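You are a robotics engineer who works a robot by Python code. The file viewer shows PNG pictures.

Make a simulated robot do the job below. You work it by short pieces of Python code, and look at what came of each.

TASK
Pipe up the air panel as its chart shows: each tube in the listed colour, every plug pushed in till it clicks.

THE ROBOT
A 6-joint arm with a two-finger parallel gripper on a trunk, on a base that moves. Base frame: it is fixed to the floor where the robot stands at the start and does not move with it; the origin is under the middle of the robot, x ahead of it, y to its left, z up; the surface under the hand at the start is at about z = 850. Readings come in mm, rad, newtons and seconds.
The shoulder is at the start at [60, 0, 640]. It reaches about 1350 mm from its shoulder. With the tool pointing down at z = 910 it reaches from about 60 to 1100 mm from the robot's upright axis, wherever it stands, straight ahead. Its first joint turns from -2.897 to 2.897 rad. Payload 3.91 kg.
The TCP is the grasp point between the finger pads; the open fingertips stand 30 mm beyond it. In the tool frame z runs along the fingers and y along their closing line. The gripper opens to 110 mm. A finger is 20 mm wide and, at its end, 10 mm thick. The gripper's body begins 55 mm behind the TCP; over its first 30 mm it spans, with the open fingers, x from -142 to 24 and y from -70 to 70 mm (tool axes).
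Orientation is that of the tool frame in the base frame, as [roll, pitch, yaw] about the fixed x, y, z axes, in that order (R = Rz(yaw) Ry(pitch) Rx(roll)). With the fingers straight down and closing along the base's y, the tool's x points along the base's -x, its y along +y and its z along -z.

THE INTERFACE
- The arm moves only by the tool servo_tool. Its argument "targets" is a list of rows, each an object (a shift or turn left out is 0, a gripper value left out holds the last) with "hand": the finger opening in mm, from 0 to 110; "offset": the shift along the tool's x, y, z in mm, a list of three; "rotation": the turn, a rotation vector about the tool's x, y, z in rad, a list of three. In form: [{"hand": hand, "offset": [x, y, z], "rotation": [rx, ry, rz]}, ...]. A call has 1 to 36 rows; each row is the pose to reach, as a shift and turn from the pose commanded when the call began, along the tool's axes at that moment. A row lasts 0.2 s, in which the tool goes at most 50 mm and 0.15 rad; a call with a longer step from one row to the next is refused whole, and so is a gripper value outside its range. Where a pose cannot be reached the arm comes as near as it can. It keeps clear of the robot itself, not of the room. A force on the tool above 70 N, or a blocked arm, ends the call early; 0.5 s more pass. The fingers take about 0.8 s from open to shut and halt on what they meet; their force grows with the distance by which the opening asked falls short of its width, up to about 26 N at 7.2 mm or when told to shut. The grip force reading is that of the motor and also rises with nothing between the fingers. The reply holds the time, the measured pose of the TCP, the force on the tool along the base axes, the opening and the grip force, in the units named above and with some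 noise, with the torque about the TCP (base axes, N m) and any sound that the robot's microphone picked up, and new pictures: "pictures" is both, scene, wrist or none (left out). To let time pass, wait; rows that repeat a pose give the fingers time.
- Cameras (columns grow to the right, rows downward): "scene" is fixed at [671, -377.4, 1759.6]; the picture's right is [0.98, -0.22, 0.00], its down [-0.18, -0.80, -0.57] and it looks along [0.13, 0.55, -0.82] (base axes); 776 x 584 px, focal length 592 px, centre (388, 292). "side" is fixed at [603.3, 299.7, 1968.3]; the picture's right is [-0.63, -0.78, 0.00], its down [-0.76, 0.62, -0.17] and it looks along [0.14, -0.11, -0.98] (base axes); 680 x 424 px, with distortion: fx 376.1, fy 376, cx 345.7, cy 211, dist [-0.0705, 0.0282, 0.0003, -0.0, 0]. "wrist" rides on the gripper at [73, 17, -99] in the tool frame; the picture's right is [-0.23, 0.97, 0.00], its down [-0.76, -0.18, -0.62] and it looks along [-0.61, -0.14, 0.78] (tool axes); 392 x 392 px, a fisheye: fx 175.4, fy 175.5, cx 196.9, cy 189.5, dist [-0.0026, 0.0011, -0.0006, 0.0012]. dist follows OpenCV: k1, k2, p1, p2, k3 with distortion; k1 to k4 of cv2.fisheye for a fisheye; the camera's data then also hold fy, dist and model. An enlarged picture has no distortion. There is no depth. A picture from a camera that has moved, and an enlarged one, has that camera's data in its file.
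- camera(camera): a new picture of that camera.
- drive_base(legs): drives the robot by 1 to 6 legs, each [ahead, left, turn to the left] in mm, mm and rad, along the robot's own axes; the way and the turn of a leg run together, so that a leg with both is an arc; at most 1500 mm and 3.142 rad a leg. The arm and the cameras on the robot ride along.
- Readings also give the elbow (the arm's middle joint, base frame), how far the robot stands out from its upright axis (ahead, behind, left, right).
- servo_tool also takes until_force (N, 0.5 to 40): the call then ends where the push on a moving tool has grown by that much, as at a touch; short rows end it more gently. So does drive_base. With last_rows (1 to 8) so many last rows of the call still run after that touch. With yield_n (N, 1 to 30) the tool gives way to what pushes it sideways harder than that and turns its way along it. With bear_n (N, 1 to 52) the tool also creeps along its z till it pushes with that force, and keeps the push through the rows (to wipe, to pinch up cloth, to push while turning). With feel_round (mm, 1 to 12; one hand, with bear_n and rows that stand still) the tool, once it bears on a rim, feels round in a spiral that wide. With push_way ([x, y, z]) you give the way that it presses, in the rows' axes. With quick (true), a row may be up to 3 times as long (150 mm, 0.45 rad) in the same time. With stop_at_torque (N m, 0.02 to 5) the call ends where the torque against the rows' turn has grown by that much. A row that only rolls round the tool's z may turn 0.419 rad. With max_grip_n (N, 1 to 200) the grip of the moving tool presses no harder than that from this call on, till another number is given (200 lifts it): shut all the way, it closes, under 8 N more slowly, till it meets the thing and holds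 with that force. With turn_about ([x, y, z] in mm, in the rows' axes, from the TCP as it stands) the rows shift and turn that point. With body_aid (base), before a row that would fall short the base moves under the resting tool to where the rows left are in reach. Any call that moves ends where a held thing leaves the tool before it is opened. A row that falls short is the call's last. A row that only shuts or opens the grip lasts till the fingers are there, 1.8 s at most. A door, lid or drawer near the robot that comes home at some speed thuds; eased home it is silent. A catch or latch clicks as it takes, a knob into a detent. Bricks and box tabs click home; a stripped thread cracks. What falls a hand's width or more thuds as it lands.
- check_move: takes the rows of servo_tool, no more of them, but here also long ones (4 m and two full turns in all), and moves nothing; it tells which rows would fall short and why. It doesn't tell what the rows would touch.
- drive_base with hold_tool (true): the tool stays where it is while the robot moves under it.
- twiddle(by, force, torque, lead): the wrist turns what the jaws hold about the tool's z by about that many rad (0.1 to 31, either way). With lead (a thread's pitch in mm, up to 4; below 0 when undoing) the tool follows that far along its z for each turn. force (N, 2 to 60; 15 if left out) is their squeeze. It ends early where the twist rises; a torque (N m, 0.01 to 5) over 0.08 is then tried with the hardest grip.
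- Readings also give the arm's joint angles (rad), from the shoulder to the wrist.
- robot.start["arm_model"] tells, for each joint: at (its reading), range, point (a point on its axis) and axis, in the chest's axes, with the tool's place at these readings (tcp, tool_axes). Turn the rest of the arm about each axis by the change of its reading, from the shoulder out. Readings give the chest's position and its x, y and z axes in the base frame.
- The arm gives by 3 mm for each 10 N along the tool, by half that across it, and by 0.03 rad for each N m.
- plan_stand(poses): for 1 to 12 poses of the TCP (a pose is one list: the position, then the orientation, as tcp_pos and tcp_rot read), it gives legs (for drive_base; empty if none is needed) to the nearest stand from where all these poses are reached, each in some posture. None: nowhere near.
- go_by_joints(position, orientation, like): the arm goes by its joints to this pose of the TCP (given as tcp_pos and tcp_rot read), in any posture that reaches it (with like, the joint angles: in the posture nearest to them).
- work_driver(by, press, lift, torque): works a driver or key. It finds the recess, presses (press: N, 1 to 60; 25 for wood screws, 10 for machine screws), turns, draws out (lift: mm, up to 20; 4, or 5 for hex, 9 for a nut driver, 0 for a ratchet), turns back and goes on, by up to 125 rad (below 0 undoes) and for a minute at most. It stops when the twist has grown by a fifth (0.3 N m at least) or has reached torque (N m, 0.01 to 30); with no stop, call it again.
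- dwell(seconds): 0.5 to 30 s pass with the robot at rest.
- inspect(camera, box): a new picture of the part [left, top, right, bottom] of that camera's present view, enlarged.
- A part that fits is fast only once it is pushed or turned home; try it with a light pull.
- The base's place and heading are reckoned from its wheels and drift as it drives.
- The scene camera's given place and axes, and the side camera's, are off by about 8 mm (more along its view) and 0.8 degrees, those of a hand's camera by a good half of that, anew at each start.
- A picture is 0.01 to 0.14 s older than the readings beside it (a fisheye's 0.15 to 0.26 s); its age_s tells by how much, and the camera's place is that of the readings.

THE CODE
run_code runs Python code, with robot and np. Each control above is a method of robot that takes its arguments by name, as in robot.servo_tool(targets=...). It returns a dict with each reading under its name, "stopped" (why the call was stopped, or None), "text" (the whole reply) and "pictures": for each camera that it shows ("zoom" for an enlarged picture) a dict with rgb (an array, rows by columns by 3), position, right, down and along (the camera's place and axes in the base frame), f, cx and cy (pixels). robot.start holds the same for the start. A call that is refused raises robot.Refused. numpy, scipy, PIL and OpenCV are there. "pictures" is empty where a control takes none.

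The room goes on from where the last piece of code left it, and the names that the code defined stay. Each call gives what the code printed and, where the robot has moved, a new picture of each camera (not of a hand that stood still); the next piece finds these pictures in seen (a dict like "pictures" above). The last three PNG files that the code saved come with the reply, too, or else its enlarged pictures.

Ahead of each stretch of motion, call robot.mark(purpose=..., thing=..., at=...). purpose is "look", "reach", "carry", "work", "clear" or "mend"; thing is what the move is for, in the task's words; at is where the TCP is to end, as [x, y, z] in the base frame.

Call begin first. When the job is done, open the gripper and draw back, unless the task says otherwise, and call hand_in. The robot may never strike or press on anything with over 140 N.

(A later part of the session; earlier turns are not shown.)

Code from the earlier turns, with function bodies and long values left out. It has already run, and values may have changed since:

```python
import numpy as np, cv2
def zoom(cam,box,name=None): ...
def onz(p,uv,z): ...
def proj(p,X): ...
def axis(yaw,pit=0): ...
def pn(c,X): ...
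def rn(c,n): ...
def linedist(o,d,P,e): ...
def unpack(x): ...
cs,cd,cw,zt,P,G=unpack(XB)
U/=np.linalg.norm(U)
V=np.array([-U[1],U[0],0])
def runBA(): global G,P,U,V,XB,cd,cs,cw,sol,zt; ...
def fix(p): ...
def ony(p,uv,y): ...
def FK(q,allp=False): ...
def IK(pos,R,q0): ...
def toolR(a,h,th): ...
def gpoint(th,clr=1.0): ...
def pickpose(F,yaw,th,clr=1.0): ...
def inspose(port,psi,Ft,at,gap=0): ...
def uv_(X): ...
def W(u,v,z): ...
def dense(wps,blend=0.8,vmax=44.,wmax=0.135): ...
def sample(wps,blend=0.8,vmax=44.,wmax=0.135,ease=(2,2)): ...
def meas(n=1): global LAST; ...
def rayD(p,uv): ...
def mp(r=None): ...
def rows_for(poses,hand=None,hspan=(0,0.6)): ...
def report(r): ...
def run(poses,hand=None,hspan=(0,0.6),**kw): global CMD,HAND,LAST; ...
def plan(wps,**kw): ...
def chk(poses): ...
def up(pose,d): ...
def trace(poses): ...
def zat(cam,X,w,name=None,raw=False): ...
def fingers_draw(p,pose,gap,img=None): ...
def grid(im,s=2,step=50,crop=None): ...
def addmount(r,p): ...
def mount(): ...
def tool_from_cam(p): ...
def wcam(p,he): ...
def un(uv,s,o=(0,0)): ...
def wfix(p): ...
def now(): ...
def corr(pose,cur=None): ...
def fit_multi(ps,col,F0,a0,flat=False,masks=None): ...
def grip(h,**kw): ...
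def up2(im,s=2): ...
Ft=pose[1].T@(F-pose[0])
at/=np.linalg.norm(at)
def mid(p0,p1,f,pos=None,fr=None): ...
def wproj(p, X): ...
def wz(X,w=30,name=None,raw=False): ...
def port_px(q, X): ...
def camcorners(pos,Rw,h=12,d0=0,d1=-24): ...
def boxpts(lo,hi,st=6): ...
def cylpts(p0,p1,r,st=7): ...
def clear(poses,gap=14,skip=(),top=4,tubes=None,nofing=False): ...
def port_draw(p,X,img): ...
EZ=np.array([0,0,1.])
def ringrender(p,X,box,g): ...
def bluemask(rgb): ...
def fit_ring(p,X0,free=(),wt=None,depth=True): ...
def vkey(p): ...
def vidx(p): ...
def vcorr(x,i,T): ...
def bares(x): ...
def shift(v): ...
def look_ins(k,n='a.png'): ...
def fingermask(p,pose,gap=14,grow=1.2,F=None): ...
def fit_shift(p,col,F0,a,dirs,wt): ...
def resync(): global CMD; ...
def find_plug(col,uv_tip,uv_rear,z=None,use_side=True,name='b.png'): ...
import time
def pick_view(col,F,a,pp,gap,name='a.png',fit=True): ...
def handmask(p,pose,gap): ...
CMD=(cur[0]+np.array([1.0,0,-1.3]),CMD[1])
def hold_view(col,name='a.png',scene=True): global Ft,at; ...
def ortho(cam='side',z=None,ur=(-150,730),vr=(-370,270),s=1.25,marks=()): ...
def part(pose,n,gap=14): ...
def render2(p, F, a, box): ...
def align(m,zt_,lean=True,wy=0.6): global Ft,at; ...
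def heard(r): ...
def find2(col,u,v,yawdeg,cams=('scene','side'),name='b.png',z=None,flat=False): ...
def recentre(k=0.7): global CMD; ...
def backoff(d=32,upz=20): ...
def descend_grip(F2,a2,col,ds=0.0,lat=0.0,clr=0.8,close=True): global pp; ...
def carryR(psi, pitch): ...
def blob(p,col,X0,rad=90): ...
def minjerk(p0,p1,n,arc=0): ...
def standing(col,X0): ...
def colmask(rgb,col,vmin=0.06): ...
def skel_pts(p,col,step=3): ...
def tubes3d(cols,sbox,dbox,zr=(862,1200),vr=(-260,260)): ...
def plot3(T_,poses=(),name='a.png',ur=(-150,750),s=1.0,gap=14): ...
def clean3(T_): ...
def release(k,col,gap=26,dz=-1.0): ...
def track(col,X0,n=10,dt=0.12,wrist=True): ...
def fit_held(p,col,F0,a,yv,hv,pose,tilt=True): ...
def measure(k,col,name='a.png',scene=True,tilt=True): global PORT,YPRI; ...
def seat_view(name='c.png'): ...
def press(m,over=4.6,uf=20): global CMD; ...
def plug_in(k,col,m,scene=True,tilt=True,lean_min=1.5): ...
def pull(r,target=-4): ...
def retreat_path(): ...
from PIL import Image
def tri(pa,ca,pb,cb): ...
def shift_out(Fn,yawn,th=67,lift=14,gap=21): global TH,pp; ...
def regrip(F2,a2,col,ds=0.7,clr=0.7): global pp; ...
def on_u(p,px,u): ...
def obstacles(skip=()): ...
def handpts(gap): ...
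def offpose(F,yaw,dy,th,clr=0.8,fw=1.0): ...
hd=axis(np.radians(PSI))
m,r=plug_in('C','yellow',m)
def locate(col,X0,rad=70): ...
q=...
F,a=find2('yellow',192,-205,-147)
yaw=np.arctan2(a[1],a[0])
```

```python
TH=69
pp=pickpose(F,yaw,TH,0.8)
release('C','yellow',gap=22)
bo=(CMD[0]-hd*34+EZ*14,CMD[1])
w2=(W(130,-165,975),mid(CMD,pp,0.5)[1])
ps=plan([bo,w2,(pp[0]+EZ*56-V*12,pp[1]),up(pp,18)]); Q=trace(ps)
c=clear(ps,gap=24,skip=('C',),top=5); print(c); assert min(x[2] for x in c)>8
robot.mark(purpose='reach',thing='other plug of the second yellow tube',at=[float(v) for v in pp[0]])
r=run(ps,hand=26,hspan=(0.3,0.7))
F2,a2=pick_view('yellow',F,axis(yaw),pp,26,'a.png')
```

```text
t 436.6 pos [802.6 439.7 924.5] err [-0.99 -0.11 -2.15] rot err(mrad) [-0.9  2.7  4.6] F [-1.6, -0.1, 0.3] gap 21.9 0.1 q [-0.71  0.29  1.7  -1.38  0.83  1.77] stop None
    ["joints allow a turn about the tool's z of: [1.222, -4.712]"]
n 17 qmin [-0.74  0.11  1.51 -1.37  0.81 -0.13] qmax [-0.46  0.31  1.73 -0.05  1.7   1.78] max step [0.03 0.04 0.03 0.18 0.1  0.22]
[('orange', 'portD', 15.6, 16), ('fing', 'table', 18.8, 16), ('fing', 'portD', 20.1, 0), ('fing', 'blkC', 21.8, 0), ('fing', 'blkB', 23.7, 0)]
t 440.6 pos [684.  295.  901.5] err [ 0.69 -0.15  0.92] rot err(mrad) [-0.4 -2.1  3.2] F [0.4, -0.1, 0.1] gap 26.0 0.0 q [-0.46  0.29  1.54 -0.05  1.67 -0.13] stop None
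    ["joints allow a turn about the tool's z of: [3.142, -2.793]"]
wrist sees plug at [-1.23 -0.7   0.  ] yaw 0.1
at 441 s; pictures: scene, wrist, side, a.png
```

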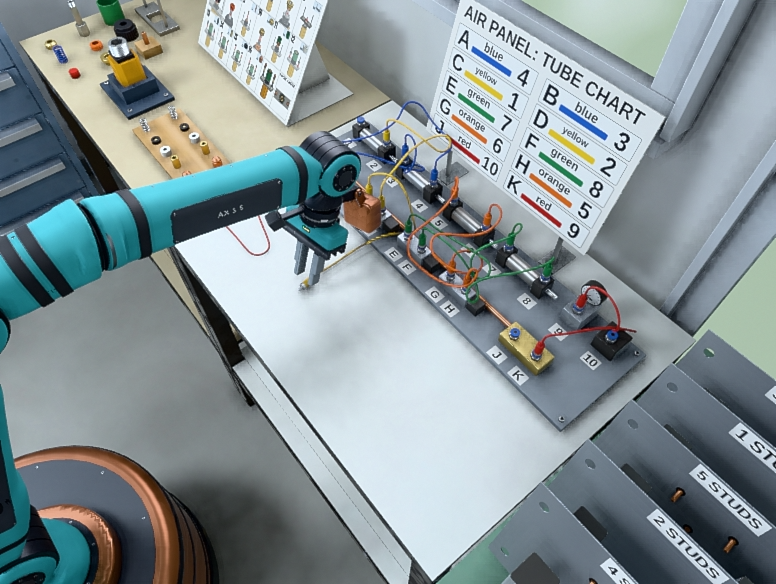

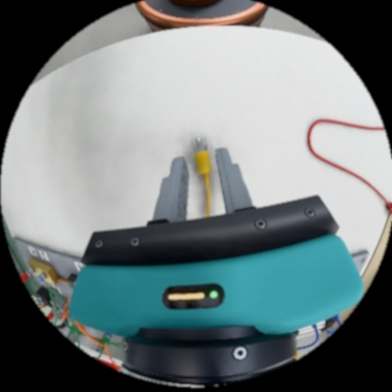

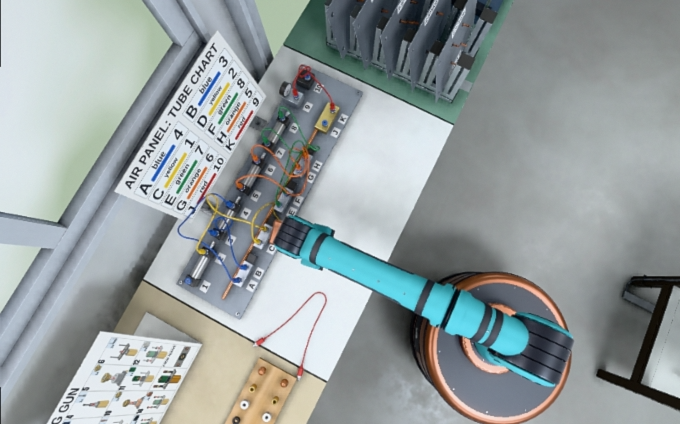

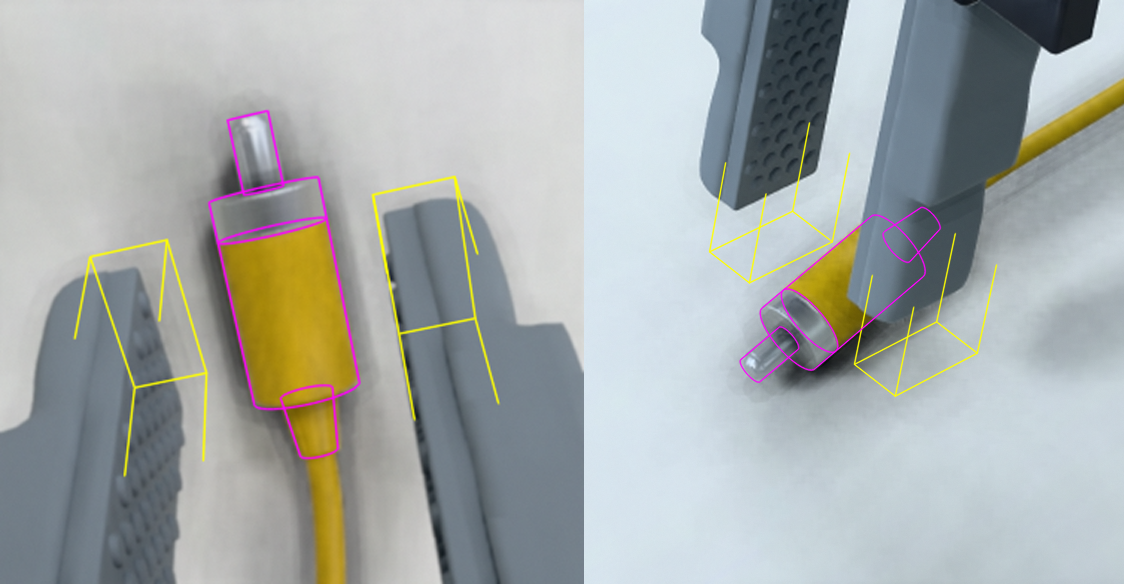

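```python
r=descend_grip(F2,a2,'yellow',ds=0.7,clr=0.7)
PSI=-8
hov=inspose(P['1'],PSI,Ft,at,gap=15)
pre=(hov[0]-10*V+EZ*55,hov[1])
w1=(CMD[0]+EZ*50-V*8,carryR(33,3))
w2=(W(160,-150,1085),carryR(15,42))
w3=(W(20,-30,1120),carryR(-4,74))
w4=(W(-75,60,1060),carryR(PSI,87))
ps=plan([w1,w2,w3,w4,pre]); Q=trace(ps); c=clear(ps,top=5); print(c); assert min(x[2] for x in c)>8
print([int(np.linalg.norm(p+R@(Ft-at*26)-P['C']-[0,0,30])) for p,R in ps])
robot.mark(purpose='carry',thing='yellow tube plug to port 1',at=[float(v) for v in hov[0]])
r=run(ps); time.sleep(0.3)
Image.fromarray(zat('scene',W(40,50,950),150)['rgb']).save('b.png')
Image.fromarray(zat('side',W(40,50,950),150)['rgb']).save('c.png')
```

```text
t 441.8 pos [684.2 294.2 881.2] err [ 0.46 -1.26  0.3 ] rot err(mrad) [-0.4 -2.1  1.4] F [1.2, -0.9, 1.1] gap 25.9 0.1 q [-0.46  0.3   1.56 -0.05  1.63 -0.13] stop None
    ["joints allow a turn about the tool's z of: [3.142, -2.793]"]
t 442.4 pos [683.8 294.6 881.2] err [ 0.06 -0.86  0.3 ] rot err(mrad) [ 1.2 -1.   0.6] F [-0.6, 0.3, 0.9] gap 13.2 26.3 q [-0.46  0.3   1.56 -0.05  1.63 -0.13] stop None
    ['mean force: [-0.14, 0.46, 1.21]', "joints allow a turn about the tool's z of: [3.142, -2.793]"]
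s 1.1999999999999638 Ft [13.86  0.   32.51] nominal [12.66  0.   32.27] theta 69.14914267824632
n 19 qmin [-0.87  0.12  1.18 -1.24  0.98 -0.13] qmax [-0.46  0.54  1.55 -0.02  1.65  1.53] max step [0.06 0.06 0.04 0.15 0.08 0.17]
[('fing', 'table', 12.8, 0), ('orange', 'portD', 16.6, 0), ('orange', 'portC', 22.8, 0), ('orange', 'blkD', 25.0, 0), ('orange', 'panel', 32.4, 0)]
[210, 206, 196, 186, 180, 179, 183, 189, 180, 174, 176, 185, 198, 203, 211, 225, 231, 228, 228]
t 446.8 pos [ 828.4  652.1 1005.9] err [ 0.17  0.08 -0.16] rot err(mrad) [-0.8  1.   2.6] F [0.3, -0.2, 0.3] gap 13.1 26.0 q [-0.87  0.53  1.21 -1.24  0.98  1.53] stop None
    ["joints allow a turn about the tool's z of: [1.396, -4.538]"]
at 447 s; pictures: scene, wrist, side, a.png, b.png, c.png
```

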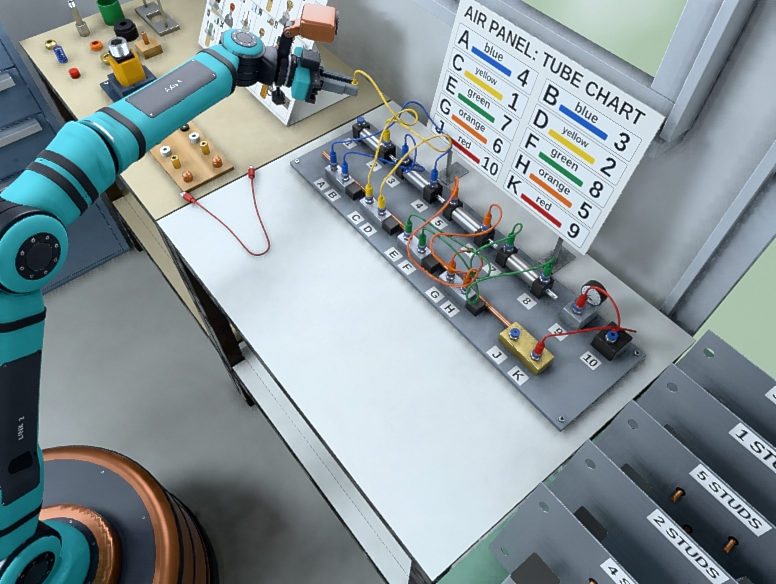

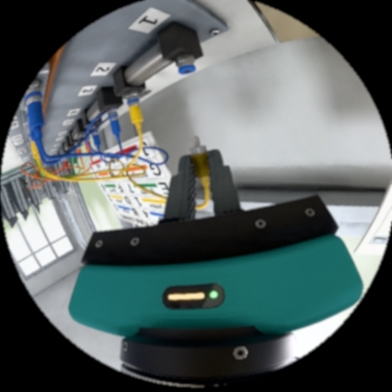

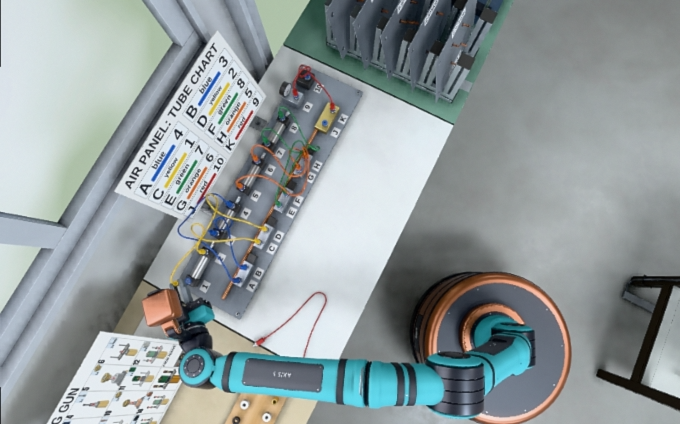

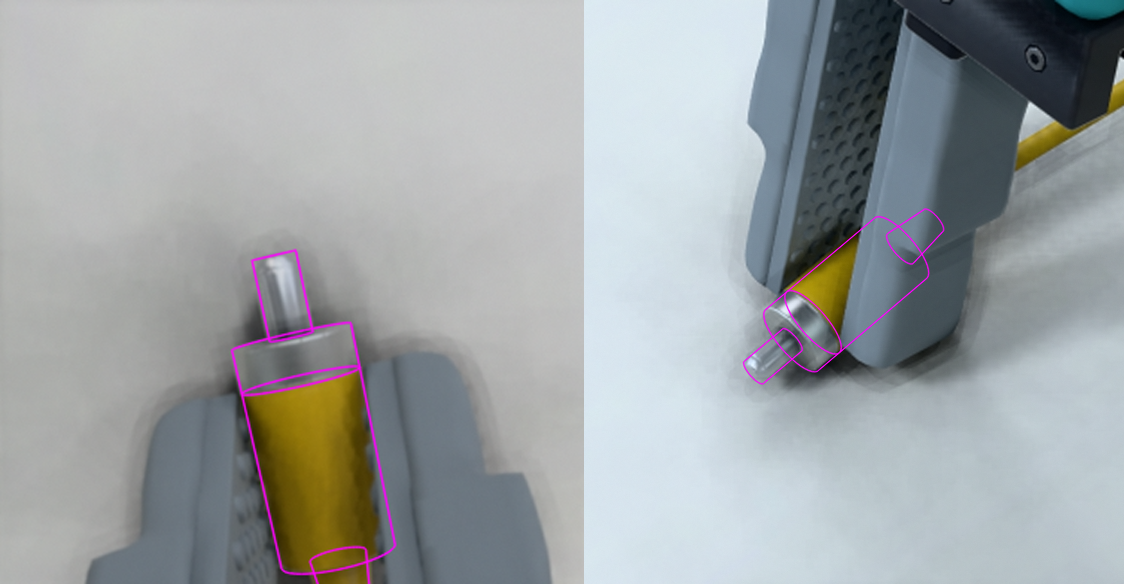

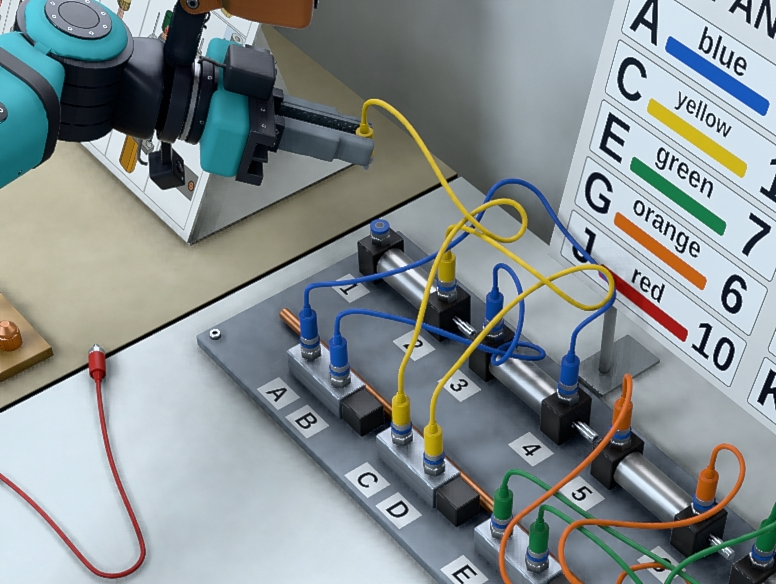

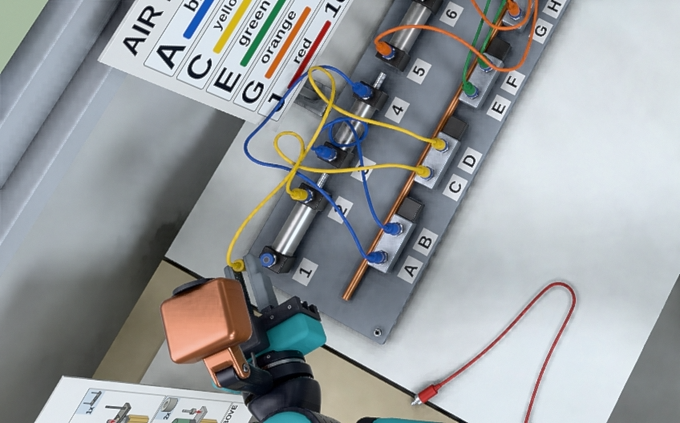

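```python
recentre()
ps=plan([(hov[0]+EZ*16-2*V,hov[1]),hov]); print(clear(ps,skip=('1',)))
r=run(ps); time.sleep(0.3)
m=measure('1','yellow')
```

```text
[('fing', 'blk1', 33.5, 3), ('fing', 'cyl', 38.0, 3), ('body', 'sign', 39.8, 3), ('cam', 'sign', 48.6, 3)]
t 448.0 pos [837.9 656.5 950.6] err [ 0.56  0.37 -0.46] rot err(mrad) [-1.5  1.1  0.7] F [0.6, 0.7, -0.5] gap 13.1 25.7 q [-0.86  0.56  1.26 -1.3   0.96  1.63] stop None
    ["joints allow a turn about the tool's z of: [1.396, -4.538]"]
slip -0.1 model y,h,z [ 0.11  1.45 15.33]  wrist y,z [ 0.24 17.25]
scene y,h of collar [-0.71 -0.05]  h of grip point -0.03 lean in grip -0.1 deg axis [    0.    -1. -1000.]
at 448 s; pictures: scene, wrist, side, a.png
```

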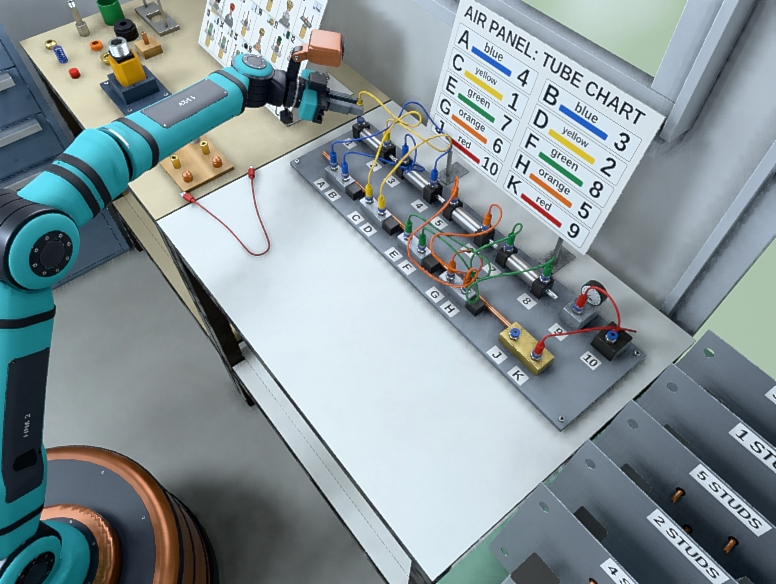

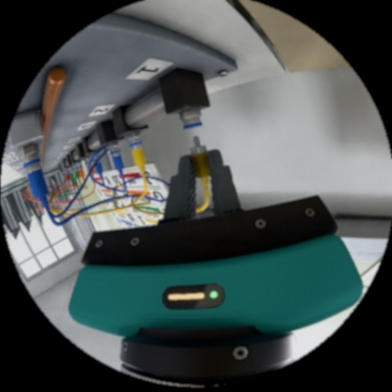

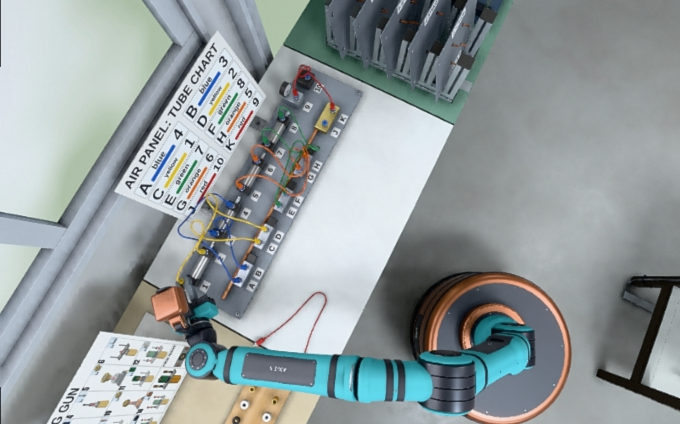

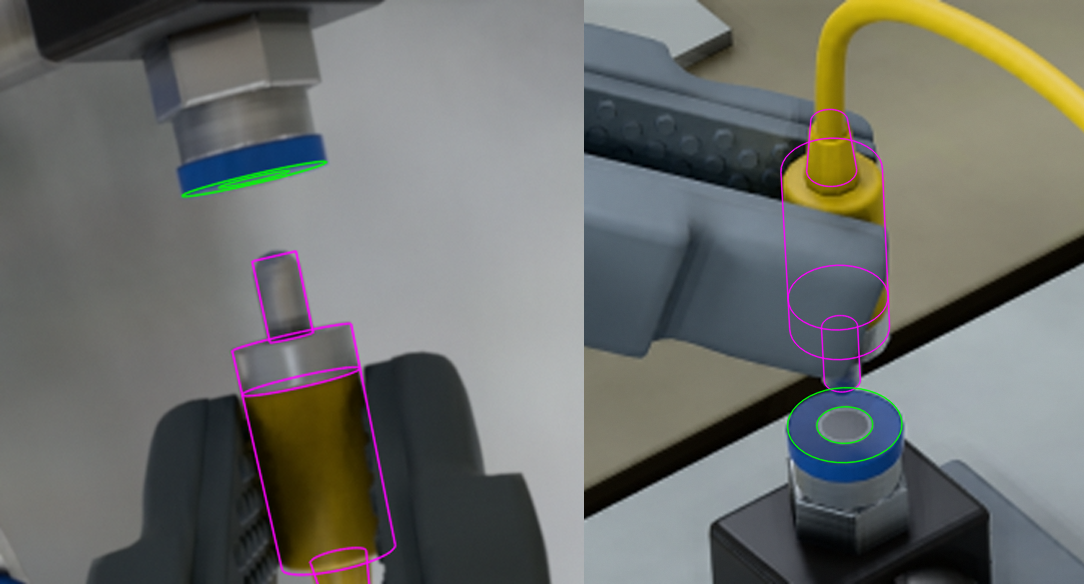

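```python
m,r=plug_in('1','yellow',m)
```

```text
t 448.8 pos [836.9 655.8 945.6] err [-0.51 -0.55  0.8 ] rot err(mrad) [-2.8 -0.7 -2.1] F [-1.8, -1.1, 1.4] gap 13.1 25.9 q [-0.86  0.56  1.26 -1.31  0.96  1.64] stop None
    ["joints allow a turn about the tool's z of: [1.222, -4.538]"]
slip 0.0 model y,h,z [-0.86  0.1  10.85]  wrist y,z [0.54 9.99]
scene y,h of collar [-0.13  0.17]  h of grip point 0.17 lean in grip 0.0 deg axis [   -0.    -0. -1000.]
t 450.8 pos [838.3 656.9 935.4] err [1.08 0.71 5.18] rot err(mrad) [ 0.1 -8.2  3.4] F [-0.3, 1.3, 12.6] gap 13.1 26.1 q [-0.86  0.56  1.28 -1.33  0.95  1.67] stop None
    ["joints allow a turn about the tool's z of: [1.222, -4.538]", 'heard: snap']
torque [-0.02, -0.26, -0.01]
t 451.5 pos [838.7 657.  935.7] err [ 1.48  0.81 -3.57] rot err(mrad) [-4.1  3.5 -1.7] F [-2.8, -1.3, -3.1] gap 13.1 25.8 q [-0.86  0.56  1.27 -1.31  0.95  1.65] stop None
    ["joints allow a turn about the tool's z of: [1.222, -4.538]"]
pull: rose 1.1 for 9.1 commanded
at 452 s; pictures: scene, wrist, side, b.png, c.png
```

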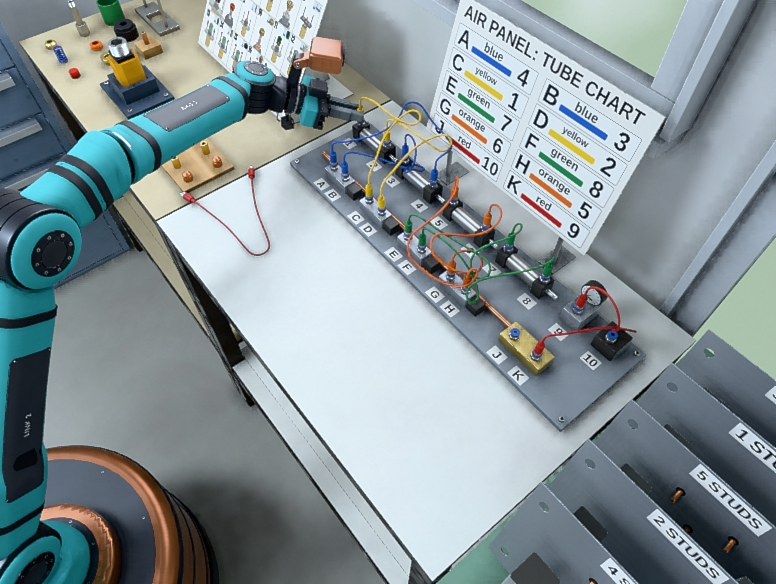

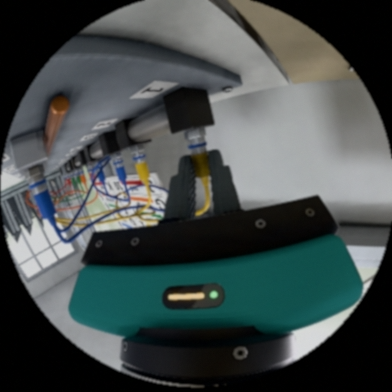

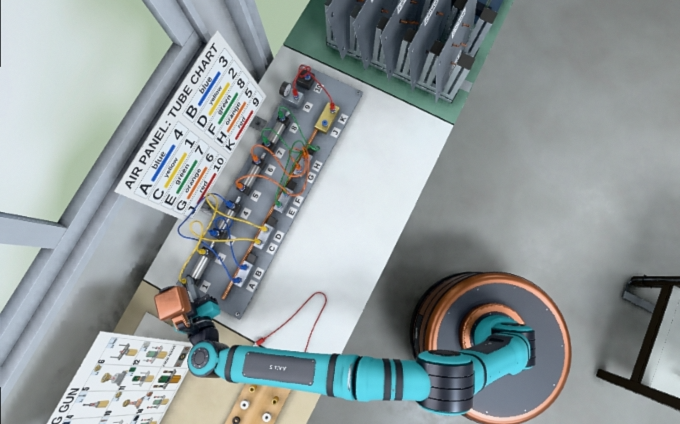

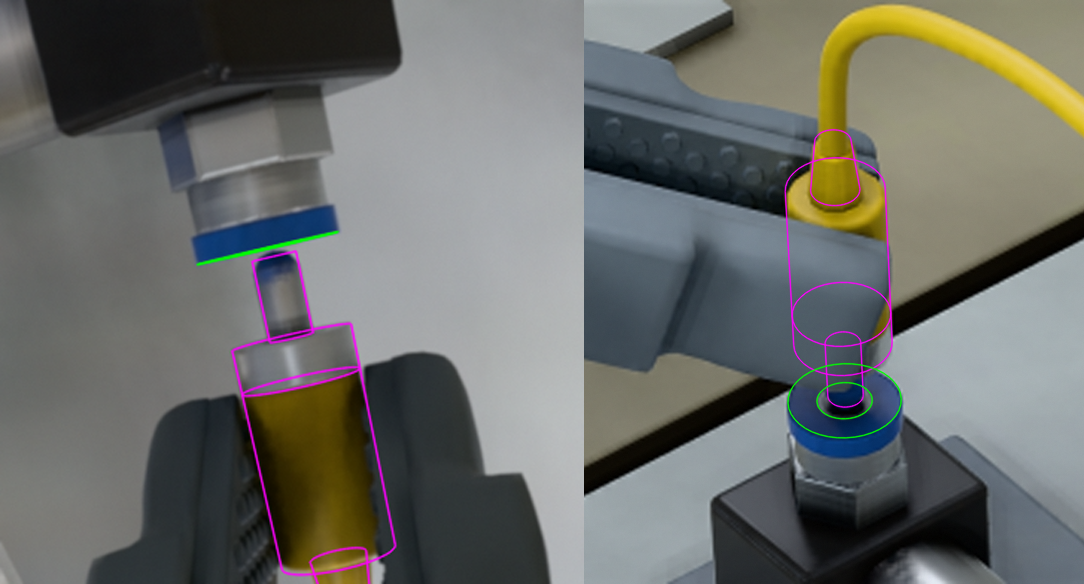

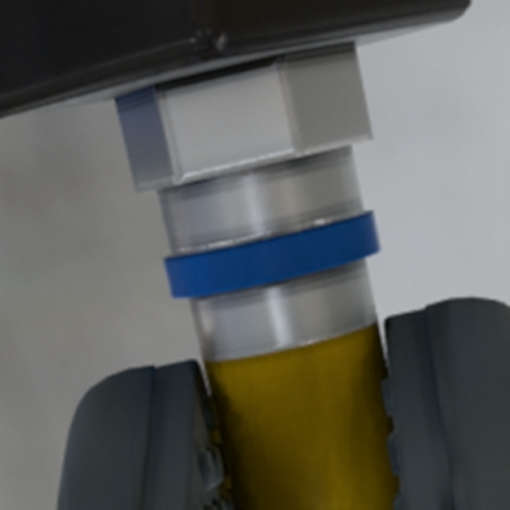

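```python
F,a=find_plug('red',(251,165),(252,180),name='a.png')
Image.fromarray(up2(zoom('scene',[165,140,290,235])['rgb'],1.4)).save('b.png')
Tr,ps_,pd_=tubes3d(['red'],[500,270,660,390],[265,50,355,135],zr=(900,1100),vr=(-60,260))
Image.fromarray(np.hstack([ps_['rgb'],cv2.resize(pd_['rgb'],(int(pd_['rgb'].shape[1]*ps_['rgb'].shape[0]/pd_['rgb'].shape[0]),ps_['rgb'].shape[0]))])).save('c.png')
```

```text
F [610.35 619.89 857.96] uv [-138.96 -123.29  857.96] yaw 85.1 pitch 4.5
at 452 s; pictures: a.png, b.png, c.png
```

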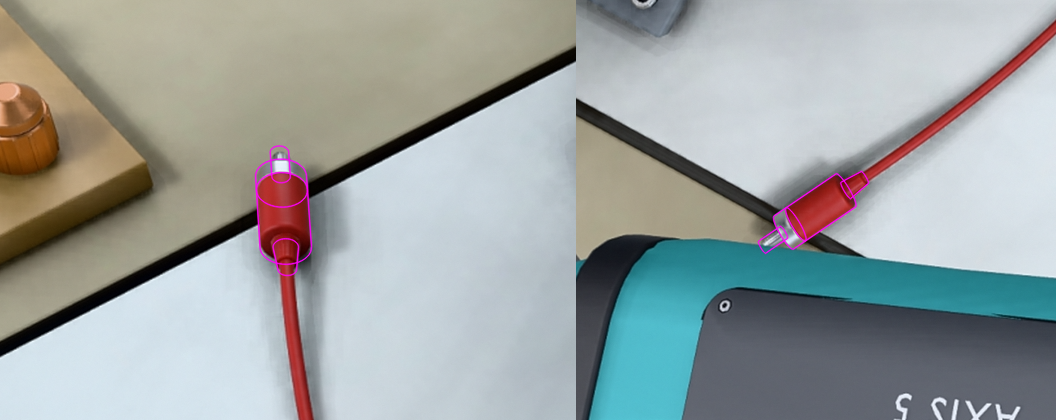

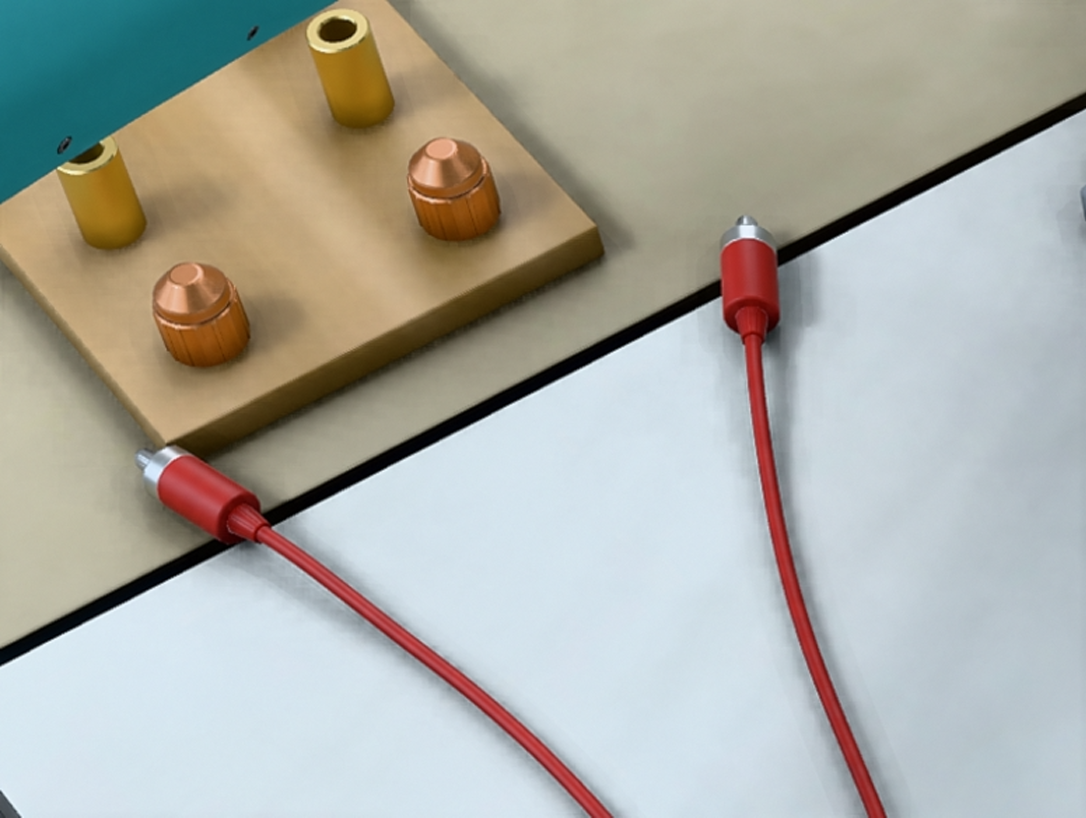

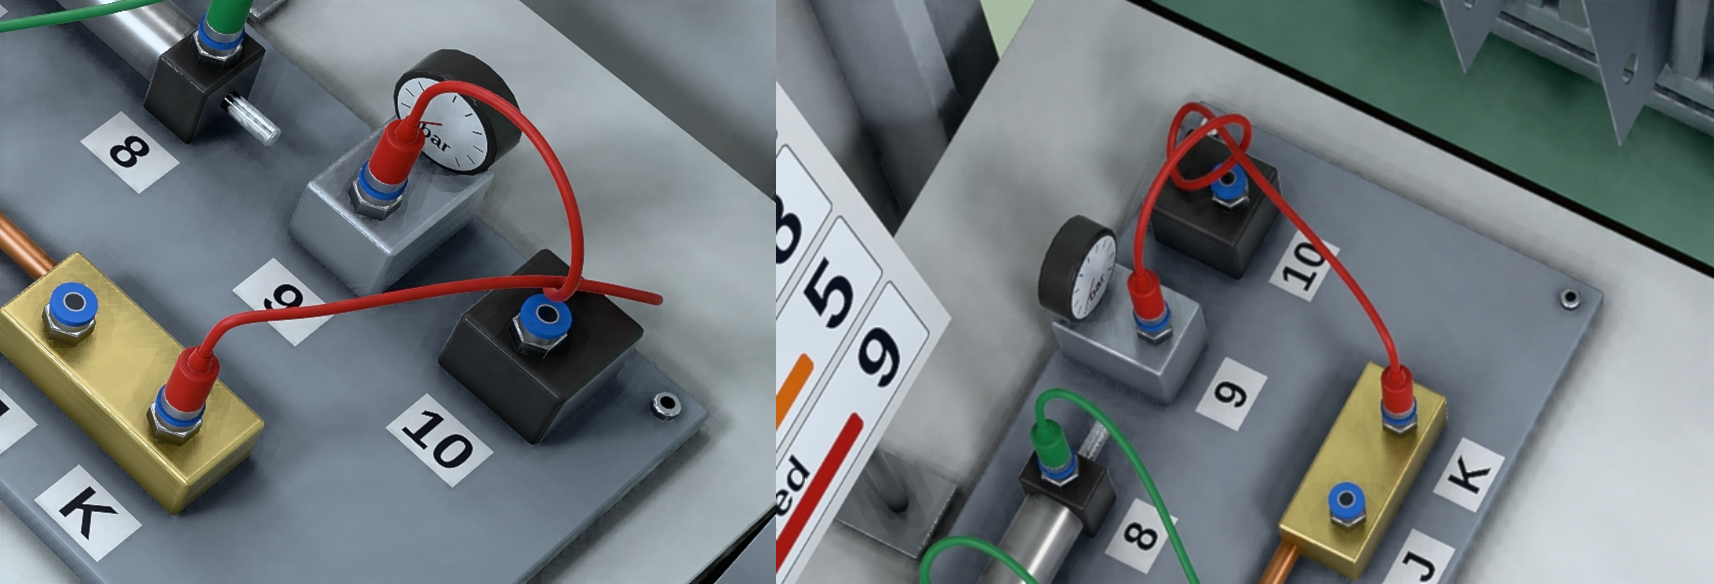

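```python
from scipy.ndimage import map_coordinates
for cam in ('scene','side'):
    for v0 in (-70,-20,100):
        p=zat(cam,W(-138,v0,zt),40); us=np.arange(-160,-120,0.25)
        prof=np.zeros(len(us))
        for dv in np.linspace(-8,8,9):
            uv=proj(p,np.array([W(u,v0+dv,zt) for u in us])); prof+=map_coordinates(p['rgb'].astype(float).mean(2),[uv[:,1],uv[:,0]],order=1)/9
        i=prof.argmin(); lo=prof[i]
        l=np.nonzero(prof[:i]>(lo+prof[:30].mean())/2)[0]; rr=np.nonzero(prof[i:]>(lo+prof[-30:].mean())/2)[0]
        c=uv_(p['position']); print(cam,v0,'bench edge',us[l[-1]] if len(l) else None,'table edge',us[i+rr[0]] if len(rr) else None,'k',round((c[0]+138)/(c[2]-zt),2),'min',lo.round(0))
plot3(Tr,[inspose(P['10'],30,Ft,at,gap=0)],ur=(350,850),s=1.6)
```

```text
scene -70 bench edge -140.0 table edge -134.25 k 1.02 min 2.0
scene -20 bench edge -140.0 table edge -134.25 k 1.02 min 3.0
scene 100 bench edge -139.75 table edge -134.25 k 1.02 min 2.0
side -70 bench edge -140.5 table edge -134.75 k 0.26 min 34.0
side -20 bench edge -140.5 table edge -134.75 k 0.26 min 14.0
side 100 bench edge -126.0 table edge -123.75 k 0.26 min 31.0
at 452 s; pictures: a.png
```

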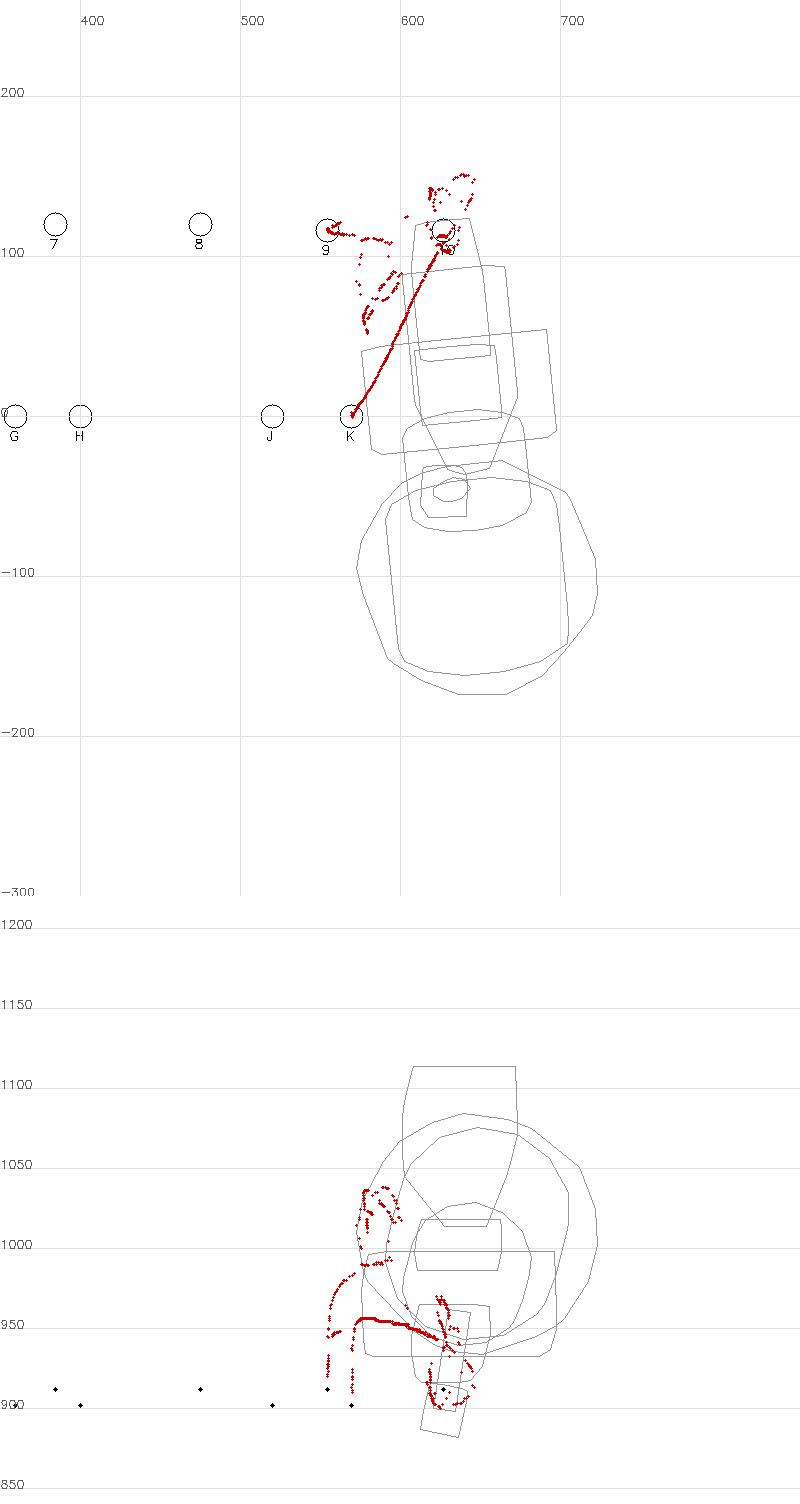

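```python
for th in (62,64,66):
    Ft_,at_=gpoint(th,0.7)
    for psi in (20,24,28,32):
        print(th,psi,clear([inspose(P['10'],psi,Ft_,at_,gap=g) for g in (15,-2)],skip=('10',),gap=22,top=4))
F,a=find2('red',-126,-130,85,flat=True); F[2]=zt+7
yaw=np.arctan2(a[1],a[0]); TH=66
pp=pickpose(F,yaw,TH,0.8); print(clear([pp],gap=25,top=5))
hd=axis(np.radians(-8))
bo=(CMD[0]-hd*26+EZ*22-V*6,CMD[1])
w2=(W(-80,10,1020),mid(CMD,pp,0.22)[1])
w3=(W(-95,-110,1000),mid(CMD,pp,0.8)[1])
ps=plan([bo,w2,w3,up(pp,60),up(pp,18)]); Q=trace(ps); print(clear(ps,gap=25,skip=('1',),top=7))
```

```text
62 20 [('body', 'portK', 13.8, 1), ('fing', 'blk10', 15.3, 1), ('cam', 'blkK', 22.7, 1), ('cam', 'portK', 23.3, 0)]
62 24 [('body', 'portK', 12.2, 1), ('fing', 'blk10', 15.3, 1), ('ball', 'rack', 24.4, 0), ('cam', 'blkK', 25.0, 1)]
62 28 [('body', 'portK', 10.7, 1), ('ball', 'rack', 10.7, 0), ('fing', 'blk10', 15.3, 1), ('wrist', 'rack', 29.4, 0)]
62 32 [('ball', 'rack', -3.9, 0), ('body', 'portK', 9.4, 1), ('wrist', 'rack', 12.6, 0), ('fing', 'blk10', 15.3, 1)]
64 20 [('body', 'portK', 10.2, 1), ('fing', 'blk10', 15.3, 1), ('cam', 'blkK', 17.8, 1), ('cam', 'portK', 22.6, 0)]
64 24 [('body', 'portK', 9.1, 1), ('fing', 'blk10', 15.3, 1), ('cam', 'blkK', 20.4, 1), ('ball', 'rack', 24.5, 0)]
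64 28 [('body', 'portK', 7.2, 1), ('ball', 'rack', 10.5, 0), ('fing', 'blk10', 15.3, 1), ('cam', 'blkK', 26.4, 1)]
64 32 [('ball', 'rack', -4.3, 0), ('body', 'portK', 6.8, 1), ('wrist', 'rack', 12.1, 0), ('fing', 'blk10', 15.3, 1)]
66 20 [('body', 'portK', 6.6, 1), ('cam', 'blkK', 12.8, 1), ('fing', 'blk10', 15.3, 1), ('neck', 'portK', 21.0, 1)]
66 24 [('body', 'portK', 5.8, 1), ('fing', 'blk10', 15.3, 1), ('cam', 'blkK', 16.0, 1), ('ball', 'rack', 24.5, 0)]
66 28 [('body', 'portK', 3.8, 1), ('ball', 'rack', 10.3, 0), ('fing', 'blk10', 15.3, 1), ('cam', 'blkK', 23.0, 1)]
66 32 [('ball', 'rack', -4.7, 0), ('body', 'portK', 5.1, 1), ('wrist', 'rack', 11.6, 0), ('fing', 'blk10', 15.3, 1)]
F [610.34 619.68 857.19] uv [-138.77 -123.39  857.19] yaw 85.4 pitch 0.0
[('fing', 'table', 0.8, 0), ('fing', 'side table', 3.5, 0), ('fing', 'board', 21.5, 0), ('orange', 'table', 22.1, 0), ('body', 'board', 52.9, 0)]
n 20 qmin [-0.89  0.27  1.19 -1.3   0.96  1.63] qmax [-0.76  0.56  1.58  0.33  1.31  2.29] max step [0.02 0.03 0.06 0.12 0.07 0.06]
[('fing', 'table', 18.8, 19), ('fing', 'side table', 19.2, 19), ('fing', 'board', 21.5, 19), ('fing', 'blk1', 29.7, 0), ('fing', 'cyl', 34.4, 0), ('body', 'sign', 38.9, 0), ('cam', 'sign', 50.9, 0)]
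at 452 s; pictures: b.png
```

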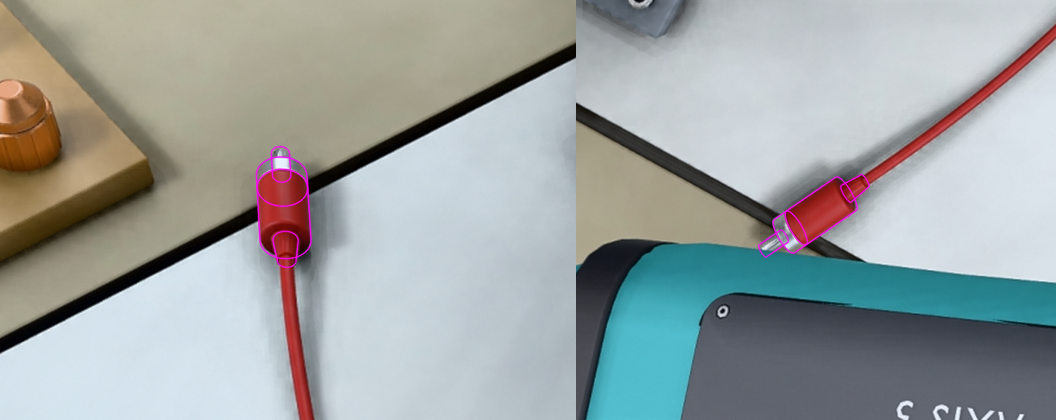

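```python
release('1','yellow',gap=25)
bo=(CMD[0]-hd*26+EZ*22-V*6,CMD[1])
ps=plan([bo,w2,w3,up(pp,60),up(pp,18)])
robot.mark(purpose='reach',thing='plug of the second red tube',at=[float(v) for v in pp[0]])
r=run(ps)
F2,a2=pick_view('red',F,axis(yaw),pp,25,'a.png')
```

```text
t 453.4 pos [837.3 655.2 937.8] err [ 0.08 -0.99 -0.47] rot err(mrad) [ 0.4 -1.2 -2.5] F [0.1, 0.6, -0.8] gap 24.8 0.0 q [-0.86  0.56  1.28 -1.32  0.95  1.66] stop None
    ["joints allow a turn about the tool's z of: [1.222, -4.538]"]
t 457.9 pos [608.  596.3 901.5] err [-0.38  1.18  1.03] rot err(mrad) [-0.8  1.5 -0.7] F [-0.2, 0.6, 0.2] gap 24.8 0.1 q [-0.76  0.27  1.58  0.33  0.99  2.27] stop None
    ["joints allow a turn about the tool's z of: [0.698, -5.236]"]
wrist sees plug at [-1.12  0.18  0.  ] yaw 0.1
at 458 s; pictures: scene, wrist, side, a.png
```

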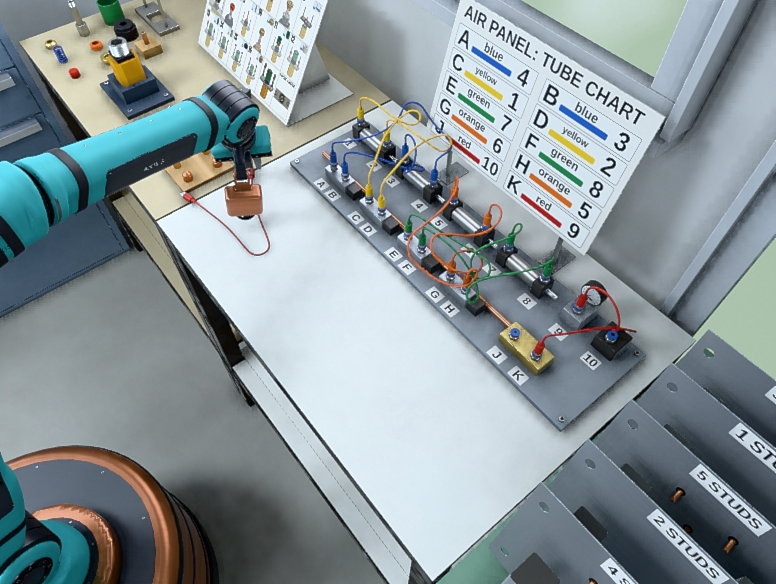

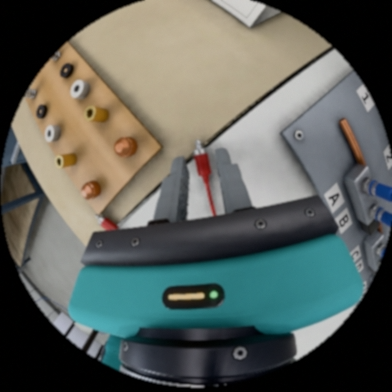

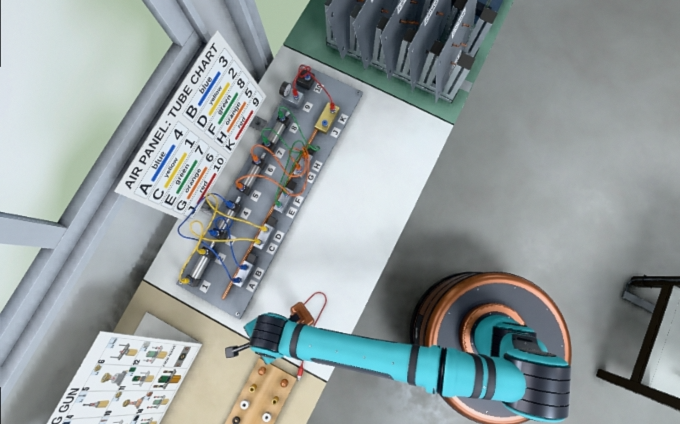

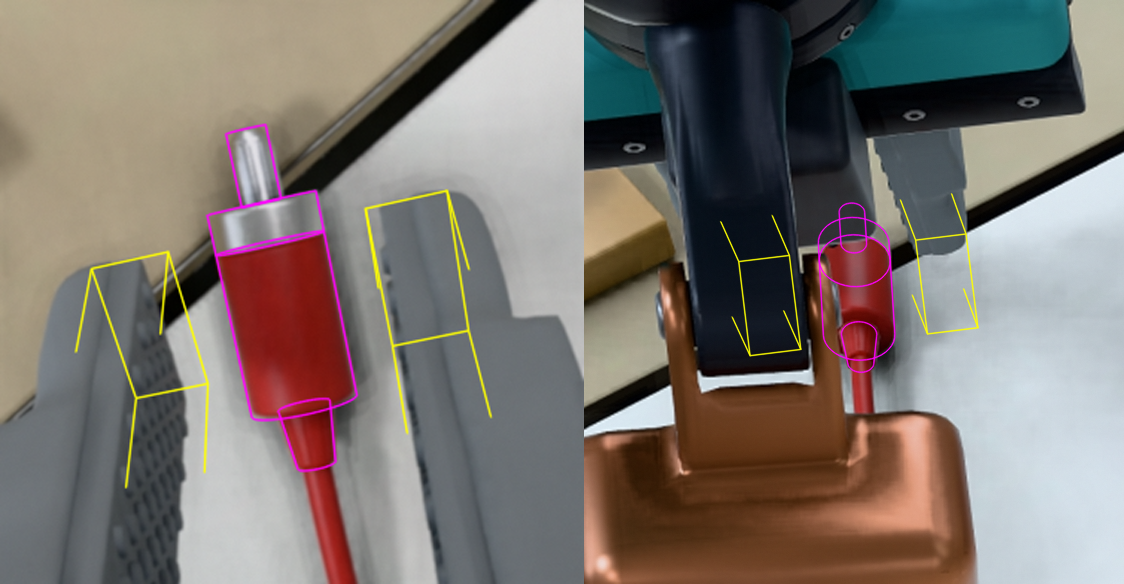

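```python
r=descend_grip(F2,a2,'red',ds=0.5,clr=0.9)
top=(W(535,-315,1238),carryR(-32,45))
ps=plan([(CMD[0]+EZ*45+U*18-V*8,carryR(-93,4)),(W(30,-215,1110),carryR(-72,28)),(W(200,-290,1228),carryR(-52,42)),top],vmax=40,ease=(2,3)); Q=trace(ps); c=clear(ps,top=3); print(c); assert min(x[2] for x in c)>6
robot.mark(purpose='carry',thing='red tube plug to port J',at=[float(v) for v in P['J']+[0,0,40]])
r=run(ps); time.sleep(0.6)
Image.fromarray(zat('side',W(500,-250,950),190)['rgb']).save('b.png')
```

```text
t 459.1 pos [607.3 594.7 881.7] err [-0.12  0.99  0.53] rot err(mrad) [-0.8  1.5 -3. ] F [-0.2, -0.1, 0.5] gap 24.8 0.1 q [-0.76  0.27  1.61  0.34  0.96  2.25] stop None
    ["joints allow a turn about the tool's z of: [0.698, -5.236]"]
t 459.7 pos [608.6 592.7 883. ] err [ 1.18 -1.01  1.83] rot err(mrad) [-0.6  3.3 -2.2] F [-0.3, -0.1, -0.7] gap 12.7 25.8 q [-0.76  0.27  1.61  0.34  0.96  2.26] stop None
    ['mean force: [-0.28, 0.21, 0.25]', "joints allow a turn about the tool's z of: [0.698, -5.236]"]
s 0.9999999999999645 Ft [12.93  0.   34.  ] nominal [12.15  0.   33.29] theta 66.0897072297285
n 24 qmin [-0.75 -0.    1.23 -0.32  1.    0.48] qmax [0.06 0.28 1.59 0.32 1.79 2.27] max step [0.07 0.03 0.04 0.06 0.11 0.11]
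[('fing', 'table', 11.4, 0), ('fing', 'side table', 16.4, 0), ('fing', 'board', 30.3, 0)]
t 465.6 pos [ 712.4  -74.1 1240. ] err [-0.45 -0.83  2.  ] rot err(mrad) [-3.6 -1.2  1. ] F [0.2, 0.3, 0.0] gap 12.7 26.4 q [ 0.06  0.05  1.23 -0.18  1.53  0.47] stop None
    ["joints allow a turn about the tool's z of: [2.443, -3.491]"]
at 466 s; pictures: scene, wrist, side, a.png, b.png
```

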